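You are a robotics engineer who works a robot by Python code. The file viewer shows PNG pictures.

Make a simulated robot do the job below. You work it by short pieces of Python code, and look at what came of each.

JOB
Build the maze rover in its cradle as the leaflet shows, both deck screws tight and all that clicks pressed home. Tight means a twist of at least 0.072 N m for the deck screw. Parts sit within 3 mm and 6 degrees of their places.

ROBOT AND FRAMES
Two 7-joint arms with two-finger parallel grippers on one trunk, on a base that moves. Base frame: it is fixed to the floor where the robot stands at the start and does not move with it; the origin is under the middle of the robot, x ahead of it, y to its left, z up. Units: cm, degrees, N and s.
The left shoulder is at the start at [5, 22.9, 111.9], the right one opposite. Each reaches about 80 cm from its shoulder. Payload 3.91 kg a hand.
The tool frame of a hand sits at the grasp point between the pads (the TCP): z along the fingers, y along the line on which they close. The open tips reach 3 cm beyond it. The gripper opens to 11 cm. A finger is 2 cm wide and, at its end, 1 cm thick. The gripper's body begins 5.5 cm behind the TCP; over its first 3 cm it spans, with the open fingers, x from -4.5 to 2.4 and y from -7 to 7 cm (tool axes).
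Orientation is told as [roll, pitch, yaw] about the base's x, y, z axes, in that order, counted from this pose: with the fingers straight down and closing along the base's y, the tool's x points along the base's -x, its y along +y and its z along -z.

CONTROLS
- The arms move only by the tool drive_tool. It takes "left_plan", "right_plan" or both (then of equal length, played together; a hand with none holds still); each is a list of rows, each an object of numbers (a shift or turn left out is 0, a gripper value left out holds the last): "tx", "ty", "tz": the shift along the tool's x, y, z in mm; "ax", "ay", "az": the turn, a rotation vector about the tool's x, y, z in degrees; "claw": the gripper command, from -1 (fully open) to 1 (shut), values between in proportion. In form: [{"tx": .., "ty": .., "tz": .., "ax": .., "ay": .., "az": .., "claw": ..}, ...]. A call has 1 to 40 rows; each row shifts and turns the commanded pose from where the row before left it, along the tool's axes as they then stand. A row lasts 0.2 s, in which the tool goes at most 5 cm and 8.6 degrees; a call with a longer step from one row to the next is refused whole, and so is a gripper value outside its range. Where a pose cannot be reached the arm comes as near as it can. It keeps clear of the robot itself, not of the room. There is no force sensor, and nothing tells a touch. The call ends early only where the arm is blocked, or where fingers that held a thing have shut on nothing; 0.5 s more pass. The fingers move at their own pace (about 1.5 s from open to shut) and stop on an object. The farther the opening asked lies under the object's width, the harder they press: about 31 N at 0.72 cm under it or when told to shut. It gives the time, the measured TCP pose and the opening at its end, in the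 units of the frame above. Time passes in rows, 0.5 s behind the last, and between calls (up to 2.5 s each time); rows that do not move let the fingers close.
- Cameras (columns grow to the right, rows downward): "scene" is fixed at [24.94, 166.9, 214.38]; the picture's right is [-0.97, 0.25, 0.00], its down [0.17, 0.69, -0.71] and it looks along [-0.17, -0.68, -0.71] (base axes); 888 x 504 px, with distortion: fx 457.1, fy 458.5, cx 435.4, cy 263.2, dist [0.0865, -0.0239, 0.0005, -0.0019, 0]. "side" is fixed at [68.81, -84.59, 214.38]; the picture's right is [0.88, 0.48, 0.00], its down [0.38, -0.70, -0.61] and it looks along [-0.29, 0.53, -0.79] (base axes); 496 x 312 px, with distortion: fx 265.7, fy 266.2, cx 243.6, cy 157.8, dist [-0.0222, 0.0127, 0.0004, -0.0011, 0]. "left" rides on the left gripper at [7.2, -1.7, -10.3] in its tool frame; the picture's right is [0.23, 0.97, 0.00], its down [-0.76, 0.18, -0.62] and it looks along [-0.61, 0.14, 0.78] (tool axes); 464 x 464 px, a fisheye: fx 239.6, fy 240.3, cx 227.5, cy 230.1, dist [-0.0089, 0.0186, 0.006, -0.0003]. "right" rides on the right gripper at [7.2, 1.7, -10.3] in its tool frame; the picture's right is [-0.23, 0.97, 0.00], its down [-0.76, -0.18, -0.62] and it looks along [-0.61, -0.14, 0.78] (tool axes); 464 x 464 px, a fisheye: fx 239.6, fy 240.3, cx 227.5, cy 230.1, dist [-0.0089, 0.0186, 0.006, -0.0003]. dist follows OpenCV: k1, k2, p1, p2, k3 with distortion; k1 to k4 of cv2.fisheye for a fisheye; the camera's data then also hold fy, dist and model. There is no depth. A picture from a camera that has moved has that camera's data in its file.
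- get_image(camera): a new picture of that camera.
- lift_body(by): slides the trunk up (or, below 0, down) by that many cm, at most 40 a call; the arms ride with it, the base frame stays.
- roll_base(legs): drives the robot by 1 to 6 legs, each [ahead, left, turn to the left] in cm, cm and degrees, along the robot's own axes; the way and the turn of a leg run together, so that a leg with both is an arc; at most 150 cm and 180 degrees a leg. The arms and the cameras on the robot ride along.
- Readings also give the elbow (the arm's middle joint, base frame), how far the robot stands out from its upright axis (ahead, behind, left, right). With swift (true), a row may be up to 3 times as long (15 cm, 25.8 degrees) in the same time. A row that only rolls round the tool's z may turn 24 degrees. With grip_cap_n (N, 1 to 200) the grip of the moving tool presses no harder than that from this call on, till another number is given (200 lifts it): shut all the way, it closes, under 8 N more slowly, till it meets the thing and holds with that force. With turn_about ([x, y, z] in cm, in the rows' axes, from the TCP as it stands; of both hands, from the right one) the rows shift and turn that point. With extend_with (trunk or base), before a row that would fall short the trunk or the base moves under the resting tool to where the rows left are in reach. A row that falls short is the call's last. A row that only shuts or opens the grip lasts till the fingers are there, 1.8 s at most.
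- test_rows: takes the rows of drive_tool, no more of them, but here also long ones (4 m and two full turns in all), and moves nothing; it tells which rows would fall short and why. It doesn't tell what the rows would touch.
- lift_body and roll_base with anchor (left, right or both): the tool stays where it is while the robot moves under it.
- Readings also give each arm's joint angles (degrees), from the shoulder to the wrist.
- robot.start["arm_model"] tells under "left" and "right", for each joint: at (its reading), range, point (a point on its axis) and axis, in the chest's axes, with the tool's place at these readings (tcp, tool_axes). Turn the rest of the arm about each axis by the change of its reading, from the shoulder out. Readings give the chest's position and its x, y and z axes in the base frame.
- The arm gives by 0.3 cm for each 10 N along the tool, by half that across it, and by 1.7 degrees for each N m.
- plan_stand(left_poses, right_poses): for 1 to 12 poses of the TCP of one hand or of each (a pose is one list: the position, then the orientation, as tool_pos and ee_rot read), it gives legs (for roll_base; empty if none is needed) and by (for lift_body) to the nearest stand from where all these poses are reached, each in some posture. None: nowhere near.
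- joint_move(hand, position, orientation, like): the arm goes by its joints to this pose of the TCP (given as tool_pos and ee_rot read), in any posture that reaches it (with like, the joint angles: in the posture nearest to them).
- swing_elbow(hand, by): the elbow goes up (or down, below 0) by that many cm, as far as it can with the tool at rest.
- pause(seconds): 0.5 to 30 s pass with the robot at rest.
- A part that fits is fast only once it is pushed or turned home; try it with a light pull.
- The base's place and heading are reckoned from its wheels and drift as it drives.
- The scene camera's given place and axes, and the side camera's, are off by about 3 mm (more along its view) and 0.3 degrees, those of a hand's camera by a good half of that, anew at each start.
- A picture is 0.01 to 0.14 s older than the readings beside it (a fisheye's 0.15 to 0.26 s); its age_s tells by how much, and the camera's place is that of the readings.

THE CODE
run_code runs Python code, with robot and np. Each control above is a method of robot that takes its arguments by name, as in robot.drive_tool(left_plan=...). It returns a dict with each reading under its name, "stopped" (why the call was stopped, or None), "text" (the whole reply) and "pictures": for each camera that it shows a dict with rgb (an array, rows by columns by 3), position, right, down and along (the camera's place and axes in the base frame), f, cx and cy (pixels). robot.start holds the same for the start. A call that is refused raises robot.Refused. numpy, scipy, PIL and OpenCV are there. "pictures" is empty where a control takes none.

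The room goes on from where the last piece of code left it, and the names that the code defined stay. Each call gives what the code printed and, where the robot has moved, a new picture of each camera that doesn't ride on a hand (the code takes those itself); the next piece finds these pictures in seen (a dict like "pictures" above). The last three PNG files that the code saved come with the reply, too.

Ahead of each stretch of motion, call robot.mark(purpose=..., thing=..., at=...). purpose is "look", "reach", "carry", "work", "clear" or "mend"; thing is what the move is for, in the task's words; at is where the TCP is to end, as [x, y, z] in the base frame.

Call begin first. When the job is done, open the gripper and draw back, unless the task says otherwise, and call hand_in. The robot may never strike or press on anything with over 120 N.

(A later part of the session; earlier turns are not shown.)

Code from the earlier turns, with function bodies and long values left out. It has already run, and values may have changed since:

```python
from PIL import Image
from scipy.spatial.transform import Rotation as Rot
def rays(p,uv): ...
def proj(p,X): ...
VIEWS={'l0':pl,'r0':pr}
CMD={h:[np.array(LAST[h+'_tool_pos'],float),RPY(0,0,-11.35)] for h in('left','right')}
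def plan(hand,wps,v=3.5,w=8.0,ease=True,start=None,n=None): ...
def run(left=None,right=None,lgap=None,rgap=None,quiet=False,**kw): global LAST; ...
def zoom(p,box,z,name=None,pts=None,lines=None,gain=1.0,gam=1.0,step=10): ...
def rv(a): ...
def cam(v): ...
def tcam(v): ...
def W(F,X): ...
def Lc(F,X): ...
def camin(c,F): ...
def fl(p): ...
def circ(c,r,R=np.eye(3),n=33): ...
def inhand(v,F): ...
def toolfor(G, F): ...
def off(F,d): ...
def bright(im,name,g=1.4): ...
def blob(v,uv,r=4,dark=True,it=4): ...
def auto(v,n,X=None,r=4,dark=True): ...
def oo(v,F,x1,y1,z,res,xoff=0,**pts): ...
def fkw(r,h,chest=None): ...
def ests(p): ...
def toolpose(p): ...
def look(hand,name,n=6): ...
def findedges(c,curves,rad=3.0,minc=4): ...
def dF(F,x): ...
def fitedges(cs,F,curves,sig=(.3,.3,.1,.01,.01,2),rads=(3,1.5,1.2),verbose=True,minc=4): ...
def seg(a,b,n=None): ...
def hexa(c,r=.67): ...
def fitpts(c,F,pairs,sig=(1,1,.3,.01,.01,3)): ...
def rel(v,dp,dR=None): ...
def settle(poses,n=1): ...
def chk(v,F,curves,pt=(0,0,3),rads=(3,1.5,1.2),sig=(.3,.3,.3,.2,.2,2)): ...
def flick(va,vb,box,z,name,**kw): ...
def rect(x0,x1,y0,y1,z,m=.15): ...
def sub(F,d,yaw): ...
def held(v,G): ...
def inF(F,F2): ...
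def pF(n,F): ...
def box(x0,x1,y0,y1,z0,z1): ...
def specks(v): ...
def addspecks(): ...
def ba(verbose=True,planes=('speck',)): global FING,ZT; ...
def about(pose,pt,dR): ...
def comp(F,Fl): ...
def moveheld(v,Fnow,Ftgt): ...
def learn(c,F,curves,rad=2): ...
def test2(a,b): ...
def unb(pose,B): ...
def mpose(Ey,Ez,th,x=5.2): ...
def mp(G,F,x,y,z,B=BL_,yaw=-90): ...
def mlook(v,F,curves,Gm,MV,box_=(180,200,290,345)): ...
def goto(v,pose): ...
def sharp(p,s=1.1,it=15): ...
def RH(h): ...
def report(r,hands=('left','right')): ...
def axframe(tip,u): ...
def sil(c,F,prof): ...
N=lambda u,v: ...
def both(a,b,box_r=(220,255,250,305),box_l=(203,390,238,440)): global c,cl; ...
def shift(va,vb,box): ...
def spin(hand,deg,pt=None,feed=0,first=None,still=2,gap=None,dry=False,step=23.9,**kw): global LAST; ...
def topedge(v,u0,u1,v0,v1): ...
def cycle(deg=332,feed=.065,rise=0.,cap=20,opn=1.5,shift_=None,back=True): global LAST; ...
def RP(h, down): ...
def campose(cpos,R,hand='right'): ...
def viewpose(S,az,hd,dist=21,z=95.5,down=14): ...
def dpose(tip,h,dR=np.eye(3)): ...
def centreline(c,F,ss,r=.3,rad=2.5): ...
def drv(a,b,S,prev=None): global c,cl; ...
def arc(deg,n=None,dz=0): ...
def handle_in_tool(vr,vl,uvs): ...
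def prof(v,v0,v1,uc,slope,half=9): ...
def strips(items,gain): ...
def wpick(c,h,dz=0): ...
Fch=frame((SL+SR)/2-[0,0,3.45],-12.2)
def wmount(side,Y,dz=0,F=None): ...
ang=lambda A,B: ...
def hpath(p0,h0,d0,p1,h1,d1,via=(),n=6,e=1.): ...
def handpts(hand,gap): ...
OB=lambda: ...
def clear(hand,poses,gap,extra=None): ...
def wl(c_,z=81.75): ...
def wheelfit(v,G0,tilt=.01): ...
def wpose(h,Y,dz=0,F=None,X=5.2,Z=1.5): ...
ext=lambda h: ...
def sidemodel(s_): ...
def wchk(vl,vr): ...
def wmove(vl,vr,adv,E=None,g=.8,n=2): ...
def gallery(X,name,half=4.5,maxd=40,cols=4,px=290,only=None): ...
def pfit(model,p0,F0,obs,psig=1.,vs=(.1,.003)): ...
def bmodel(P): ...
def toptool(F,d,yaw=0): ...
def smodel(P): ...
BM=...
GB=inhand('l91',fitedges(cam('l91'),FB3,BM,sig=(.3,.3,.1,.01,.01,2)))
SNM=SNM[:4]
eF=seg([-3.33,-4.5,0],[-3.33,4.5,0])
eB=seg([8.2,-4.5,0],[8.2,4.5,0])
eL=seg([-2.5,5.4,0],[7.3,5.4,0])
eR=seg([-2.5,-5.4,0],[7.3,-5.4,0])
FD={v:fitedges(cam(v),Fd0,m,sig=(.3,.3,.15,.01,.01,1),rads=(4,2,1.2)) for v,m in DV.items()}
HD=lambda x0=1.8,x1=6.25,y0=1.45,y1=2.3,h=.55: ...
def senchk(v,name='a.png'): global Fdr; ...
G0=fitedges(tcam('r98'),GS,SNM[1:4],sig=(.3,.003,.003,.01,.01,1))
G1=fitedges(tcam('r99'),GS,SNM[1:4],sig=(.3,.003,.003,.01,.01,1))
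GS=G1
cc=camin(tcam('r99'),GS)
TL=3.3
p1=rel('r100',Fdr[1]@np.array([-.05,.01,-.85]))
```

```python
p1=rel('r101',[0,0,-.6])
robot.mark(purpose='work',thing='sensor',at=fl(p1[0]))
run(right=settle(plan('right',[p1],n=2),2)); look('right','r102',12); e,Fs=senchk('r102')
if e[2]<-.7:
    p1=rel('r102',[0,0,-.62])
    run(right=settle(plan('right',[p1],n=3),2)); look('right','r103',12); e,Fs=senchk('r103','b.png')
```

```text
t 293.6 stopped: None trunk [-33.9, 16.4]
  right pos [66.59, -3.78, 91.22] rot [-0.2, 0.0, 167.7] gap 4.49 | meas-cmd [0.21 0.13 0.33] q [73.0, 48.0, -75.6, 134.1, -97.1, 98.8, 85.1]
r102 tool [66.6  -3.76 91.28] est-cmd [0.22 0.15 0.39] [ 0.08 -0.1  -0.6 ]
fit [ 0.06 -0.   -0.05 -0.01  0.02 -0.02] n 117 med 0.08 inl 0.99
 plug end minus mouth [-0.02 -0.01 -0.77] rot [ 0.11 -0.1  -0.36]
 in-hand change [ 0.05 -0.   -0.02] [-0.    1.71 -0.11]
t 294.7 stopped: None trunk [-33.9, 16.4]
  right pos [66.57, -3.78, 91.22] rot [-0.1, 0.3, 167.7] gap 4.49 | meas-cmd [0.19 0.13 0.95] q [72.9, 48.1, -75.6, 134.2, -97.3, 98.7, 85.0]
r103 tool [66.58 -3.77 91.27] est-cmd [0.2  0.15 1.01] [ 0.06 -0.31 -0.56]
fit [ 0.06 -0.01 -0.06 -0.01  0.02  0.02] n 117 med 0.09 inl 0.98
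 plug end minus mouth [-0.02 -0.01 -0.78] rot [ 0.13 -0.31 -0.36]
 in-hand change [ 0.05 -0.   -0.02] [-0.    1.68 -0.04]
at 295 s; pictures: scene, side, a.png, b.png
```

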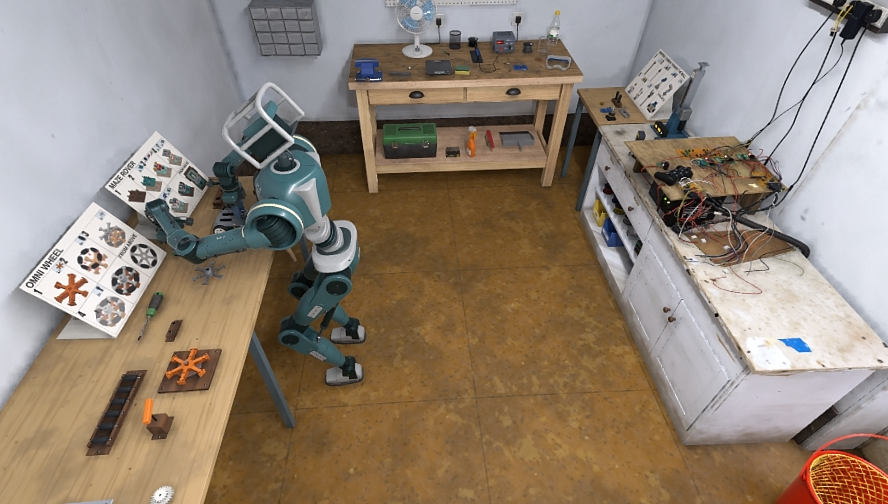

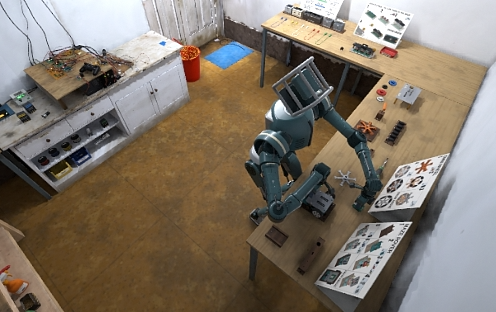

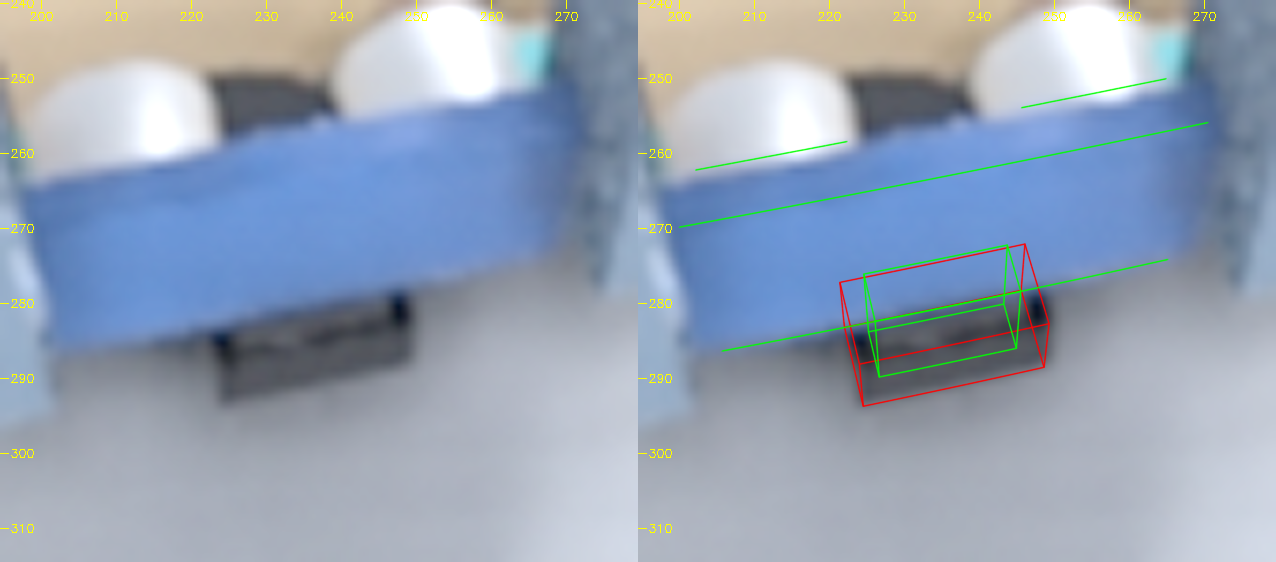

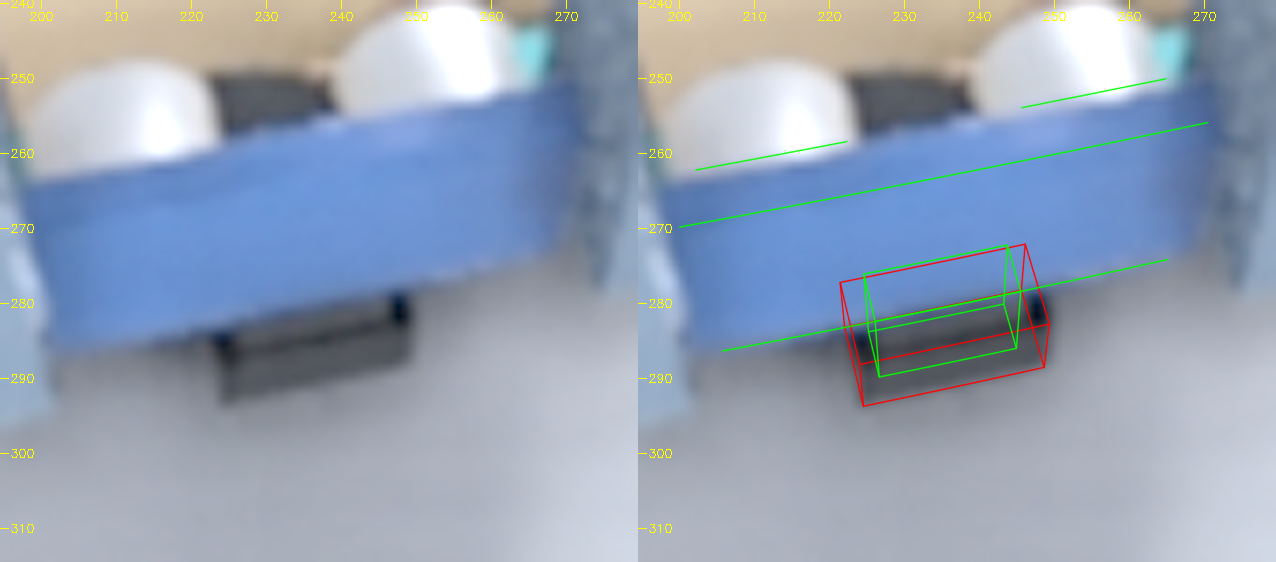

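```python
p1=rel('r103',[0,0,1.3])
run(right=settle(plan('right',[p1],n=3),2)); look('right','r104',12)
for v in('r103','r104'):
    F_=fitedges(cam(v),FD['r99'],[eF[:4],eF[-4:],eB,eL,eR],sig=(.3,.3,.3,1,2,1),rads=(4,2,1.2)); pF('deck',inF(FD['r99'],F_)); print(' plug',(W(inF(F_,held(v,GS)),[0,0,-TL])-[-2.13,0,.9]).round(2))
print('socket in hand moved px',shift('r103','r104',(219,279,254,298)))
flick('r103','r104',(195,240,280,315),7.5,'a.png')
```

```text
t 295.8 stopped: None trunk [-33.9, 16.4]
  right pos [66.71, -3.73, 91.72] rot [-0.1, -0.4, 167.7] gap 4.49 | meas-cmd [0.33 0.18 0.15] q [73.5, 47.7, -75.0, 133.9, -95.9, 99.3, 85.2]
r104 tool [66.71 -3.73 91.73] est-cmd [0.33 0.18 0.16] [ 0.16  0.29 -0.55]
fit [ 0.06 -0.   -0.04 -0.23  0.23  0.01] n 116 med 0.09 inl 0.99
deck [ 0.06 -0.   -0.04] [-0.23  0.23  0.01]
 plug [-0.02 -0.02 -0.8 ]
fit [ 0.13  0.07  0.36 -0.36  1.17  0.01] n 117 med 0.08 inl 1.0
deck [0.13 0.07 0.36] [-0.36  1.17  0.  ]
 plug [-0.02 -0.02 -0.78]
socket in hand moved px [0.07 0.02]
at 296 s; pictures: scene, side, a.png
```

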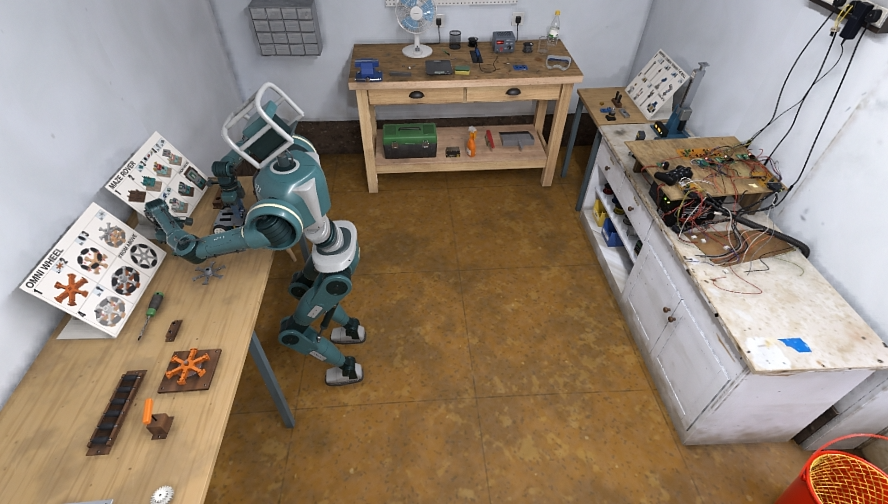

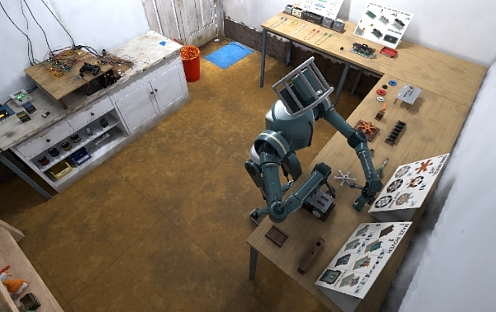

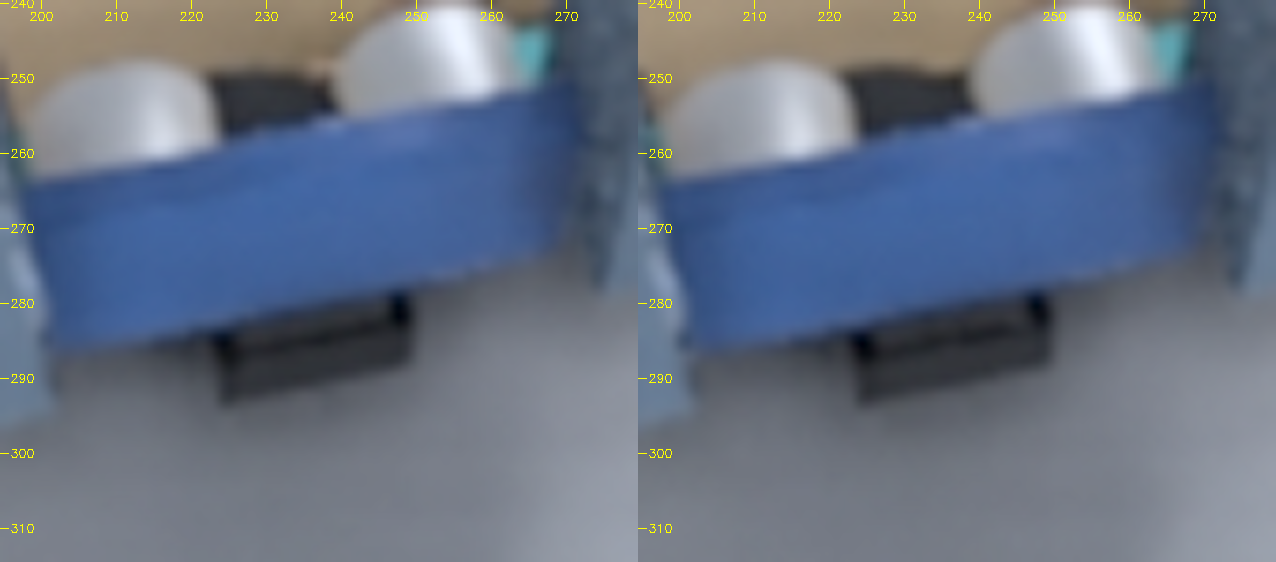

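```python
p1=rel('r104',[-.03,0,-.66])
robot.mark(purpose='clear',thing='sensor',at=fl(p1[0]+[0,0,3]))
run(right=plan('right',[p1],n=2)+[p1,p1],rgap={3:5.8})
Fd1=FD['r99']; Bc=W(Fd1,[4.03,0,1.2])
vp=viewpose(Bc,80,100,dist=25,z=97,down=42)
PR=plan('right',[(p1[0]+[0,0,2.8],p1[1]),(np.array([66.5,-10,95.5]),RP(135,70)),vp],v=3,w=8.4)
pl,Rl=CMD['left']; tg=toolfor(GB,off(Fd1,[4.0,0,.55+1.11+.8]))
PL=[(pl,Rl)]*4+plan('left',[(pl+[0,0,3],Rl),(np.array([84,1,93.]),Rl),(tg[0]+[1.5,.6,1.2],tg[1]),tg],v=3,n=13)
n=max(len(PL),len(PR))+3; PL=settle(PL,n-len(PL)); PR=settle(PR,n-len(PR))
clear('left',PL[7:],2.3,W(GB,[[x,y,-1.1] for x in(-2.7,2.7) for y in(-2.5,2.5)])); clear('right',PR[3:],5.8)
print('hands apart',min(np.linalg.norm(W(a,handpts('left',2.3))[:,None]-W(b,handpts('right',6))[None],axis=2).min() for a,b in zip(PL,PR)),[round(float(Lc(Fch,W(T,GB[0]))[2]-1.1),1) for T in PL])
if test2(PL,PR):
    robot.mark(purpose='carry',thing='controller board',at=fl(tg[0]-[0,0,1.3]))
    run(left=PL,right=PR); look('left','l92',10); look('right','r105',10); cl=cam('l92'); c=cam('r105')
    zoom(cl,(70,170,400,464),3.3,'a.png',gam=.8,gain=1.1,lines={0:[W(Fd1,x) for x in(eF,eB,eL,eR)],1:[W(held('l92',GB),x) for x in BM]})
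    u=463-proj(c,Bc); zoom(c,(u[0]-100,u[1]-50,u[0]+70,u[1]+80),6.5,'b.png',gam=.7,gain=1.2)
```

```text
t 296.9 stopped: None trunk [-33.9, 16.4]
  right pos [66.59, -3.64, 91.21] rot [-0.3, 0.0, 167.7] gap 5.8 | meas-cmd [0.24 0.27 0.3 ] q [72.8, 48.0, -75.5, 134.2, -97.2, 98.7, 85.1]
left clearances {'deck': (0.3, 9), 'cradle': (3.0, 9)}
right clearances {}
hands apart 2.728216646876398 [-3.5, -3.5, -3.5, -3.5, -2.3, 0.1, 2.0, 3.4, 4.4, 5.1, 5.4, 5.5, 5.6, 5.7, 5.7, 5.1, 4.5, 4.5, 4.5, 4.5]
every row is in reach
t 301.0 stopped: None trunk [-33.9, 16.4]
  left pos [72.39, -4.96, 92.16] rot [0.3, 0.0, -12.2] gap 2.31 | meas-cmd [-0.01  0.03 -0.15] q [81.7, -12.3, -82.6, 77.4, 80.1, -97.4, 87.8]
  right pos [67.87, -16.86, 95.65] rot [-0.2, -47.9, 99.8] gap 5.8 | meas-cmd [0.14 0.2  0.19] q [61.2, 78.0, -63.5, 106.4, -48.3, 85.3, 93.8]
l92 tool [72.38 -4.92 92.15] est-cmd [-0.01  0.07 -0.16] [ 0.32 -0.24 -0.37]
r105 tool [ 67.91 -16.79  95.69] est-cmd [0.18 0.26 0.24] [-0.09 -0.22 -0.35]
at 301 s; pictures: scene, side, a.png, b.png
```

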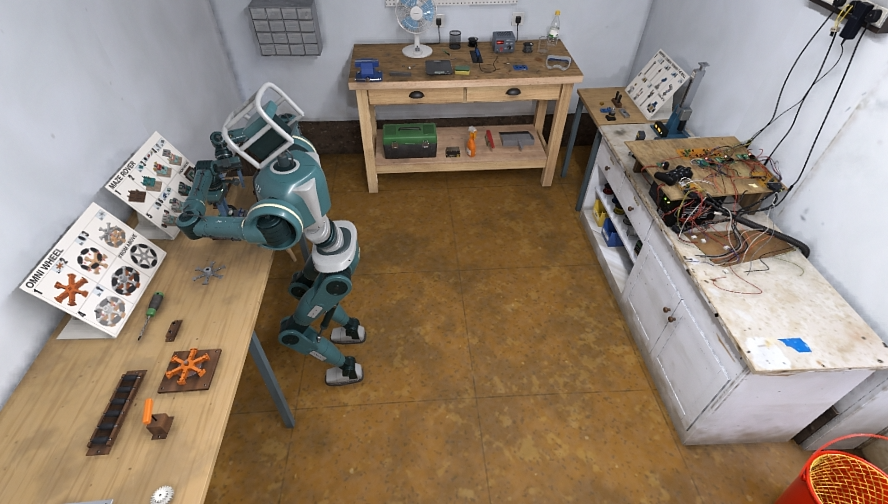

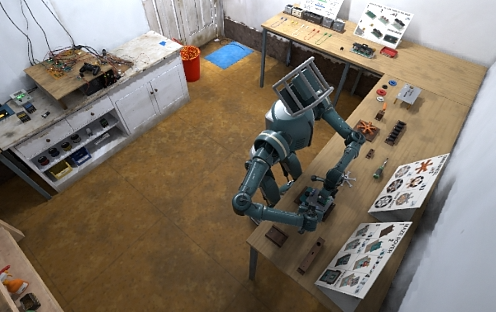

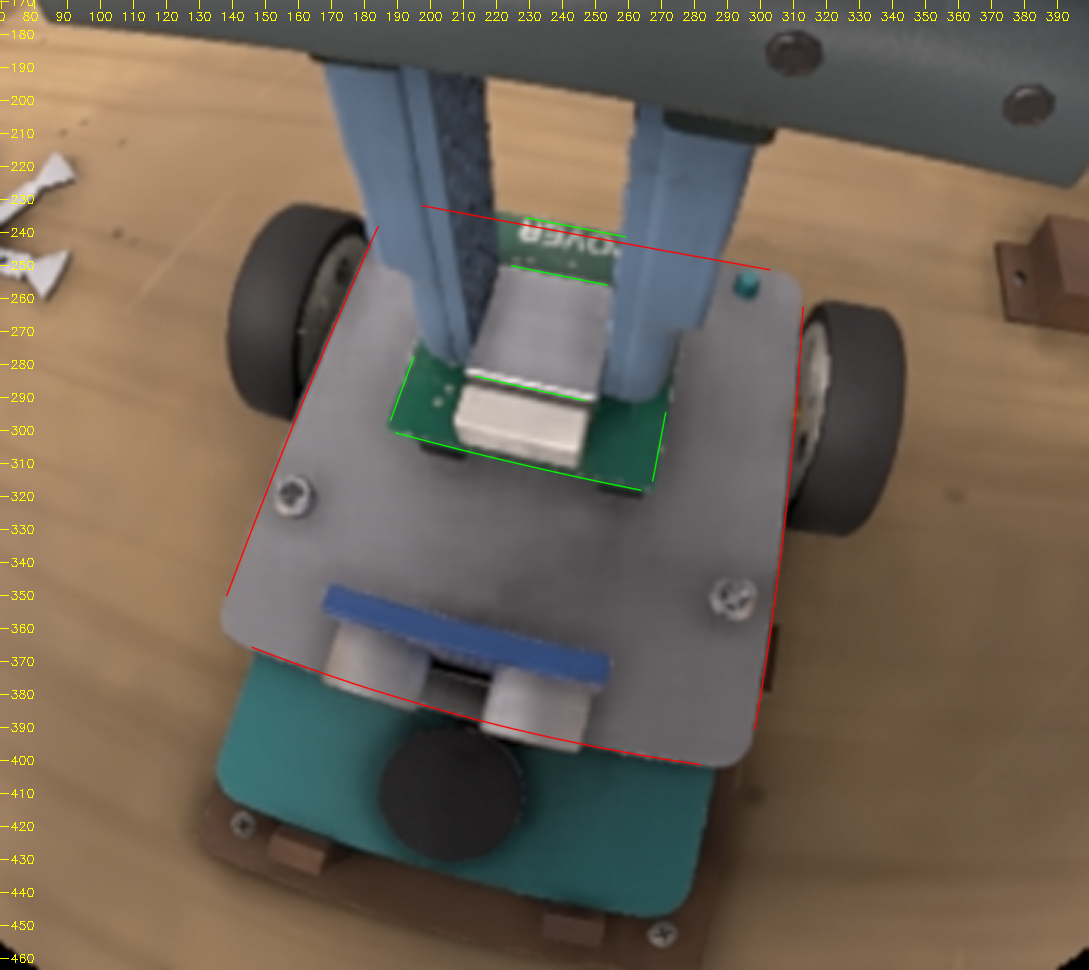

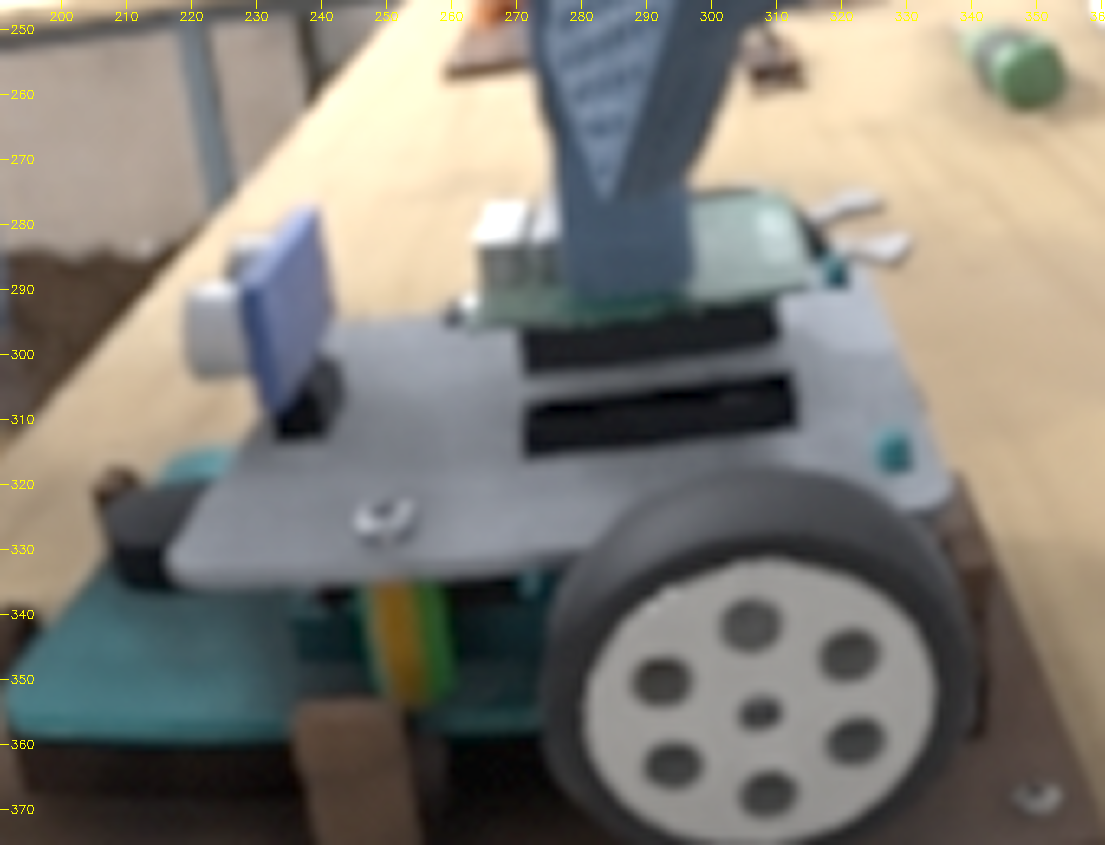

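```python
for n,e in dict(eF=eF,eB=eB,eL=eL,eR=eR).items(): print(n,len(e),e[0],e[-1])
print([ (np.array(b)[0].round(2),np.array(b)[-1].round(2),len(b)) for b in BM])
c=cam('l92'); Fb=held('l92',GB); pF('board in deck',inF(Fd1,Fb))
zoom(c,(100,100,400,400),3,'a.png',lines={0:[W(Fd1,e) for e in (eF,eB,eL,eR)],1:[W(Fb,b) for b in BM]},step=20)
zoom(c,(100,100,400,400),3,'b.png',step=20,gam=.7)
zoom(cam('r105'),(200,130,380,310),5,'c.png',gam=.7)
```

```text
(x0, x1, y0, y1, z0, z1)
eF 36 [-3.33 -4.5   0.  ] [-3.33  4.5   0.  ]
eB 36 [ 8.2 -4.5  0. ] [8.2 4.5 0. ]
eL 39 [-2.5  5.4  0. ] [7.3 5.4 0. ]
eR 39 [-2.5 -5.4  0. ] [ 7.3 -5.4  0. ]
[(array([-2.71, -2.3 ,  0.  ]), array([-2.71,  2.3 ,  0.  ]), 18), (array([ 2.71, -1.  ,  0.  ]), array([2.71, 1.2 , 0.  ]), 8), (array([-2.5 ,  2.47,  0.  ]), array([-1.1 ,  2.47,  0.  ]), 5), (array([-2.5 , -2.47,  0.  ]), array([-1.1 , -2.47,  0.  ]), 5), (array([-1.59, -1.  ,  0.88]), array([-1.59,  1.  ,  0.88]), 8), (array([ 0.86, -0.9 ,  0.88]), array([0.86, 1.  , 0.88]), 7)]
board in deck [3.98 0.08 2.3 ] [ 0.36 -0.16 -0.37]
at 301 s; pictures: a.png, b.png, c.png
```

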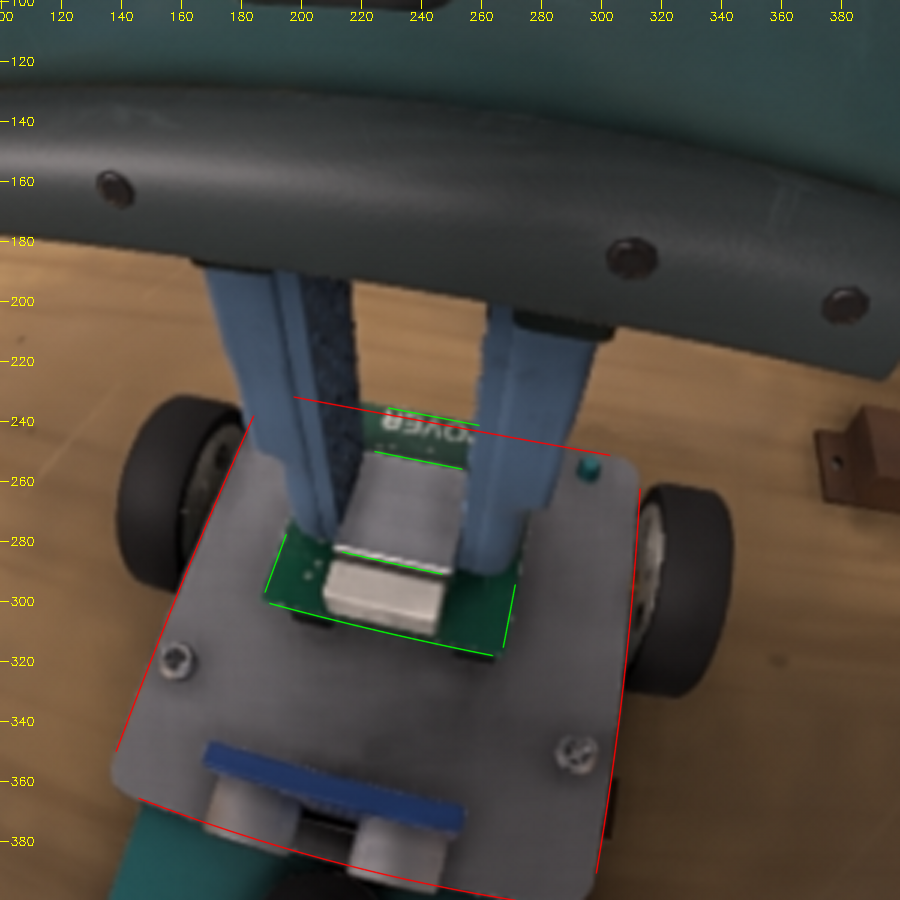

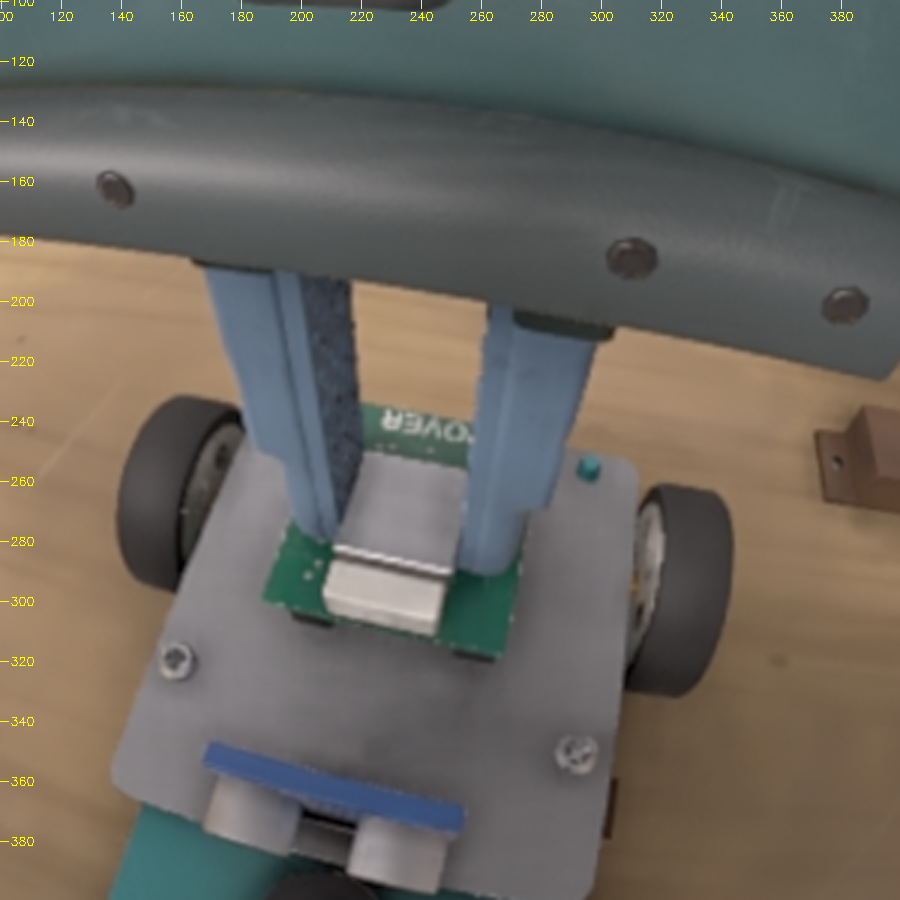

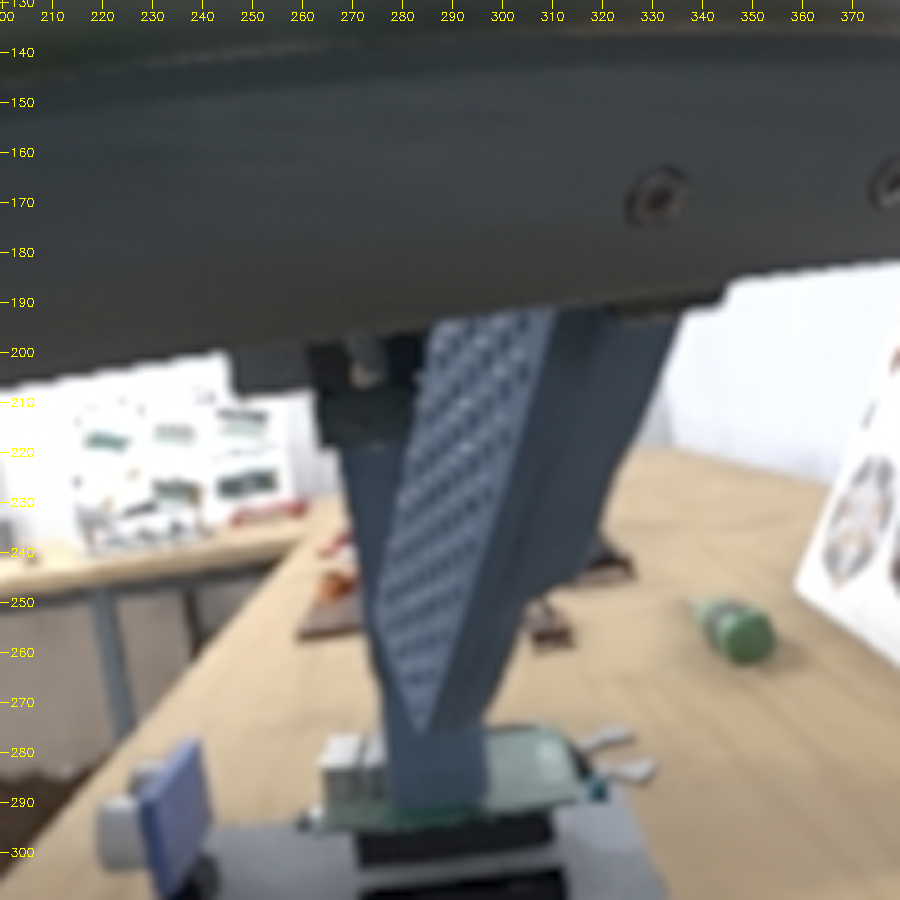

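```python
c=cam('l92')
DE=[eL[:22],eR[:22],eF[:6],eF[-7:],eB[:7]]
Fd2=fitedges(c,Fd1,DE,sig=(.3,.3,.1,.01,.01,2)); pF('Fd2',Fd2)
Fb2=fitedges(c,held('l92',GB),BM,sig=(.1,.1,.03,.01,.01,1)); pF('board in deck',inF(Fd2,Fb2))
pF('held in deck',inF(Fd2,held('l92',GB)))
HD=box(1.83,6.22,1.6,2.16,0,.55)+box(1.83,6.22,-2.16,-1.6,0,.55)
ST=box(-1.97,2.14,1.68,2.09,-1.11,-.16)+box(-1.97,2.14,-2.09,-1.68,-1.11,-.16)
zoom(c,(180,270,280,340),10,'a.png',lines={0:[W(Fd2,e) for e in HD],1:[W(Fb2,b) for b in ST]},gam=.6)
cr=cam('r105')
zoom(cr,(245,262,345,332),10,'b.png',gam=.5)
zoom(cr,(245,262,345,332),10,'c.png',gam=.5,lines={0:[W(Fd2,e) for e in HD],1:[W(Fb2,b) for b in ST+BM]})
```

```text
fit [-0.03  0.02 -0.02 -0.   -0.    0.1 ] n 63 med 0.13 inl 1.0
Fd2 [68.6  -4.14 86.68] [ -0.     0.   -11.97]
fit [-0.01  0.    0.01  0.   -0.   -0.02] n 41 med 0.21 inl 0.88
board in deck [4.   0.05 2.33] [ 0.36 -0.16 -0.49]
held in deck [4.01 0.05 2.32] [ 0.36 -0.16 -0.47]
at 301 s; pictures: a.png, b.png, c.png
```

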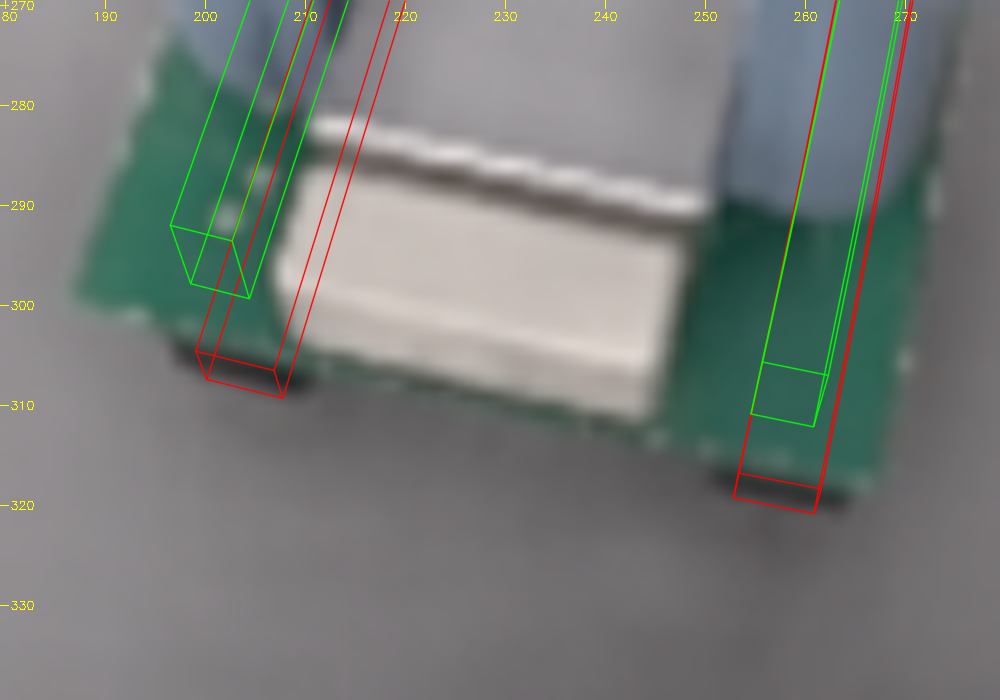

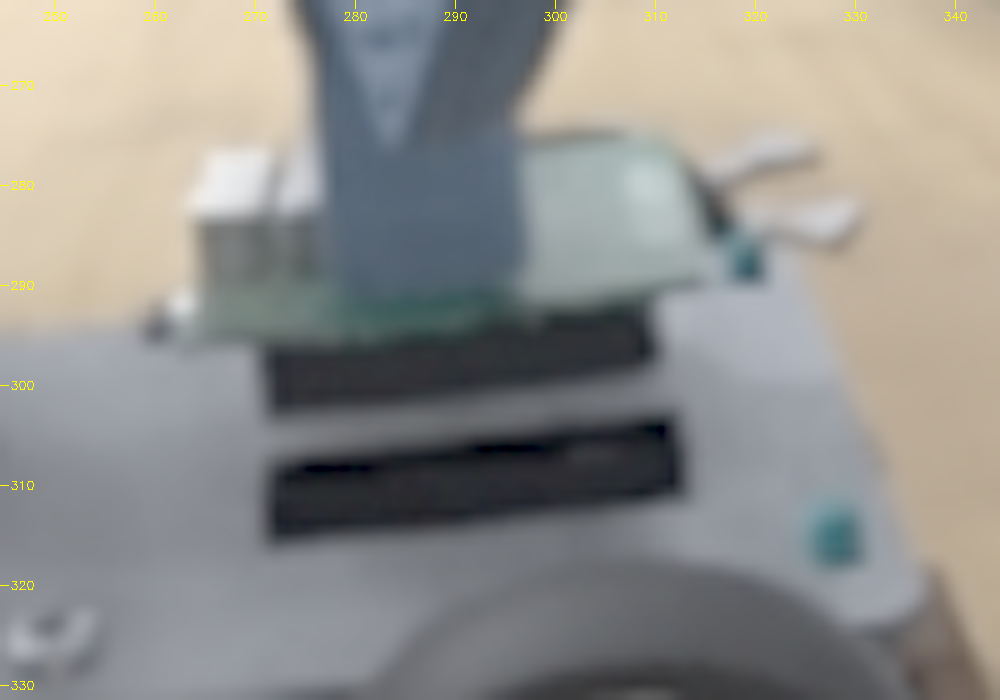

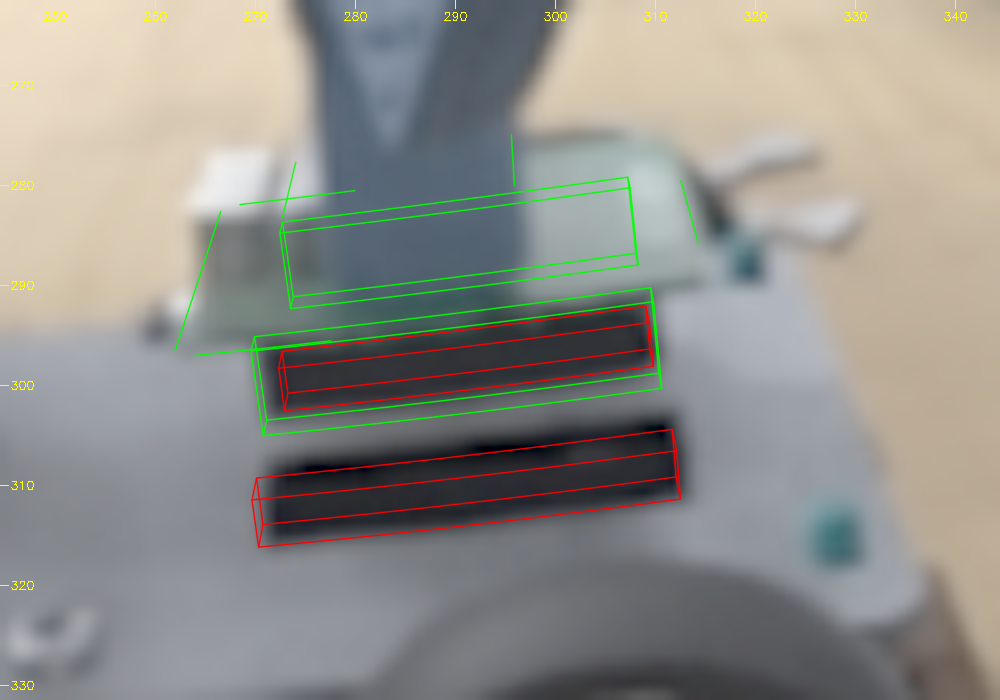

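```python
dR=Rot.from_rotvec(Fd2[1]@np.radians([-0.2,0.1,0.45])).as_matrix()
tgt=rel('l92',Fd2[1]@np.array([0,-0.04,-1.1]),dR)
robot.mark(purpose='carry',thing='controller board onto the deck headers',at=fl(tgt[0]))
run(left=settle(plan('left',[tgt],v=.4),2))
look('left','l93'); look('right','r106')
c=cam('l93')
Fd3=fitedges(c,Fd2,DE,sig=(.3,.3,.1,.01,.01,2)); pF('Fd3',Fd3)
Fb3=fitedges(c,held('l93',GB),BM,sig=(.1,.1,.03,.01,.01,1)); pF('board in deck',inF(Fd3,Fb3))
zoom(c,(160,220,310,350),6,'a.png',lines={1:[W(held('l93',GB),b) for b in BM]},gam=.6)
zoom(cam('r106'),(245,262,345,332),10,'b.png',gam=.5)
print('board shift',shift('l92','l93',(205,275,255,308)), 'side', shift('r105','r106',(262,274,298,294)), 'rover',shift('r105','r106',(220,276,245,312)))
```

```text
t 302.5 stopped: None trunk [-33.9, 16.4]
  left pos [72.36, -4.97, 91.12] rot [-0.2, -0.1, -11.7] gap 2.31 | meas-cmd [-0.03  0.06 -0.09] q [80.5, -12.0, -83.4, 77.7, 79.0, -96.1, 88.2]
l93 tool [72.39 -4.94 91.1 ] est-cmd [-0.01  0.09 -0.11] [ 0.02 -0.37 -0.4 ]
r106 tool [ 67.91 -16.8   95.69] est-cmd [0.19 0.25 0.23] [-0.09 -0.19 -0.32]
fit [-0.06  0.01  0.02 -0.   -0.    0.02] n 62 med 0.11 inl 1.0
Fd3 [68.54 -4.11 86.7 ] [ -0.    -0.   -11.96]
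fit [ 0.    0.01  0.    0.   -0.    0.11] n 40 med 0.21 inl 0.82
board in deck [4.08 0.   1.25] [-0.11 -0.26  0.04]
board shift [ 0.06 -0.08] side [1.73 9.58] rover [-0.25  0.06]
at 303 s; pictures: scene, side, a.png, b.png
```

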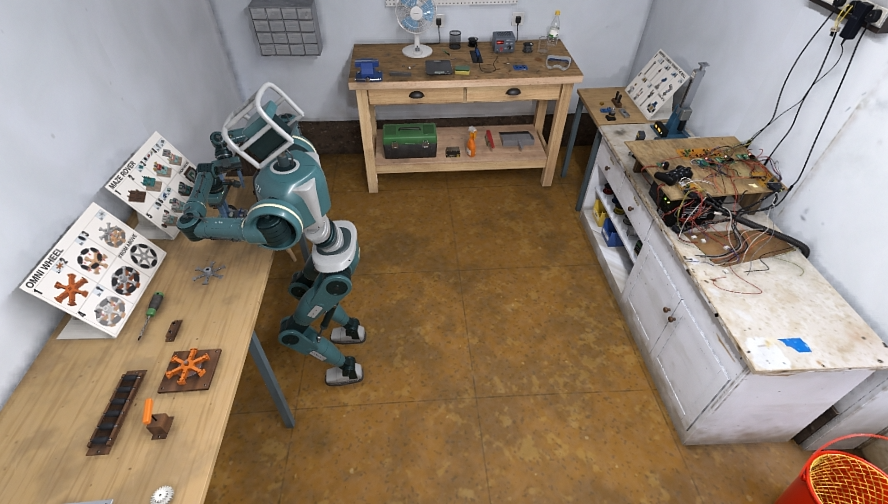

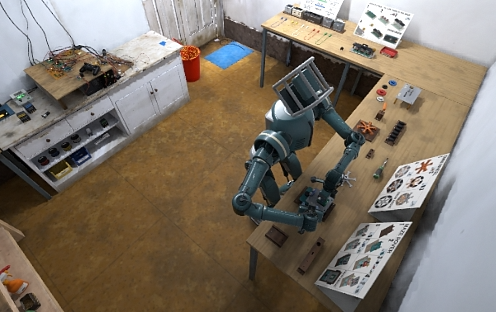

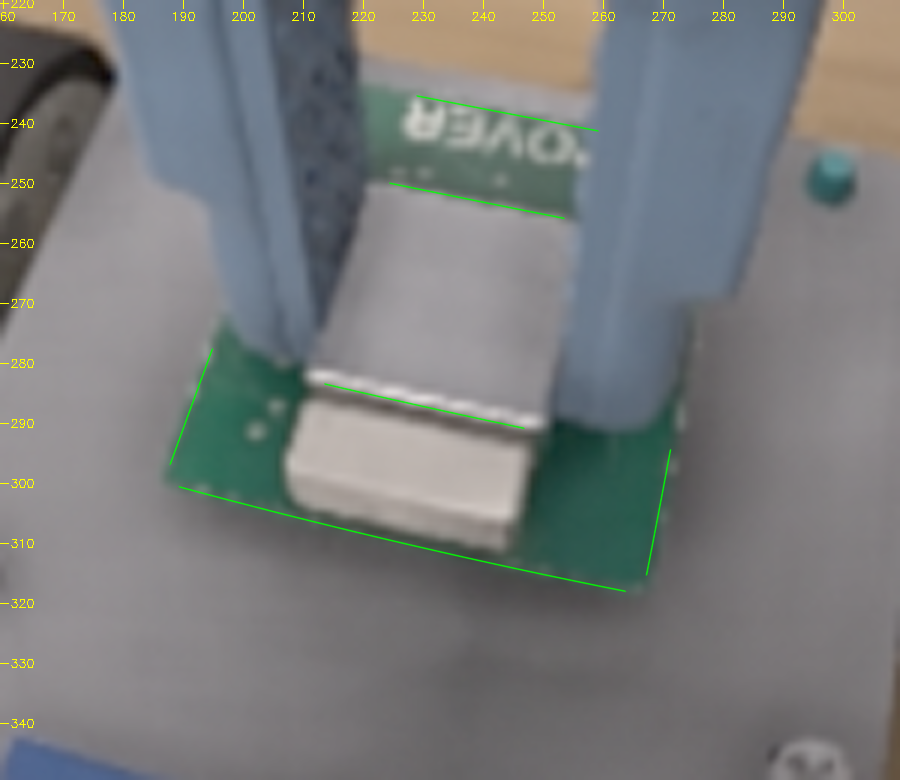

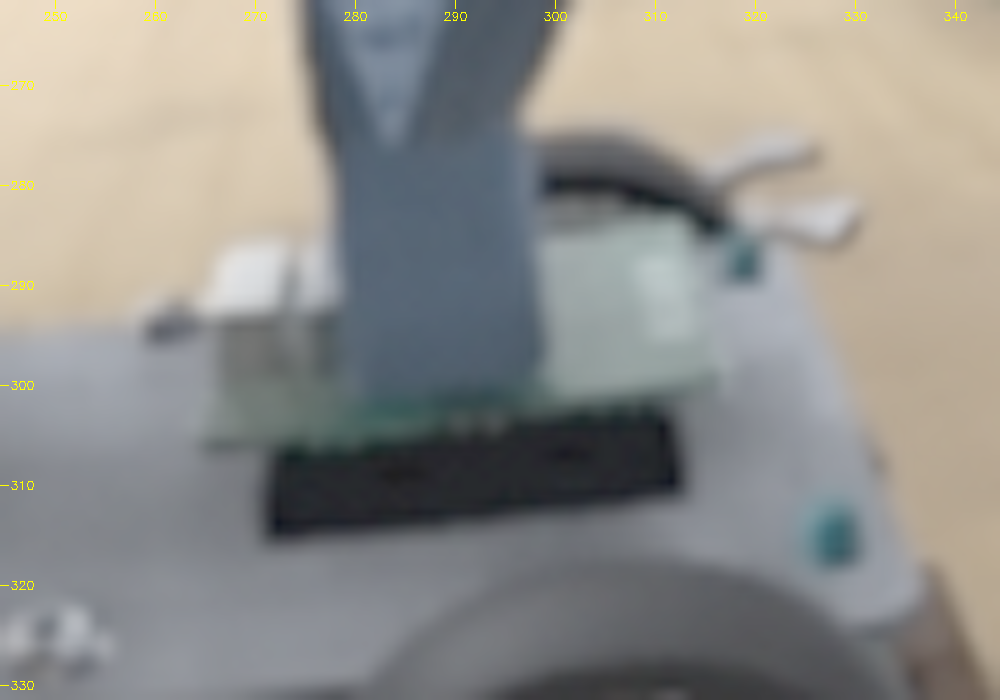

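```python
tgt=rel('l93',np.array([0,0,-0.95]))
robot.mark(purpose='work',thing='press the controller board home',at=fl(tgt[0]))
run(left=settle(plan('left',[tgt],v=.3),2))
look('left','l94'); look('right','r107')
c=cam('l94')
Fd4=fitedges(c,Fd3,DE,sig=(.3,.3,.2,.01,.01,2)); pF('Fd4',Fd4)
Fb4=fitedges(c,held('l94',GB),BM,sig=(.1,.1,.1,.01,.01,1)); pF('board in deck',inF(Fd4,Fb4))
zoom(c,(160,220,310,350),6,'a.png',lines={1:[W(held('l94',GB),b) for b in BM]},gam=.6)
zoom(cam('r107'),(245,262,345,332),10,'b.png',gam=.5)
print('board shift',shift('l93','l94',(205,275,255,308)), 'side', shift('r106','r107',(264,284,278,305)),shift('r106','r107',(302,286,316,302)), 'rover',shift('r106','r107',(220,276,245,312)),shift('r106','r107',(320,308,336,323)))
```

```text
t 304.0 stopped: None trunk [-33.9, 16.4]
  left pos [72.39, -5.0, 90.83] rot [0.1, 0.0, -11.8] gap 2.31 | meas-cmd [-0.    0.03  0.57] q [80.2, -12.2, -83.5, 76.9, 78.9, -96.1, 87.6]
l94 tool [72.46 -4.99 90.8 ] est-cmd [0.07 0.03 0.54] [ 0.22 -0.23 -0.42]
r107 tool [ 67.83 -16.82  95.64] est-cmd [0.11 0.24 0.18] [-0.08 -0.18 -0.39]
fit [ 0.04 -0.05 -0.06 -0.   -0.    0.02] n 62 med 0.13 inl 1.0
Fd4 [68.56 -4.17 86.64] [ -0.    -0.   -11.94]
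fit [-0.    0.01  0.02 -0.    0.    0.19] n 39 med 0.29 inl 0.85
board in deck [4.11 0.02 1.04] [ 0.06 -0.08  0.08]
board shift [ 0.04 -0.07] side [1.34 1.87] [2.02 2.31] rover [ 0.33 -0.09] [0.48 0.37]
at 304 s; pictures: scene, side, a.png, b.png
```

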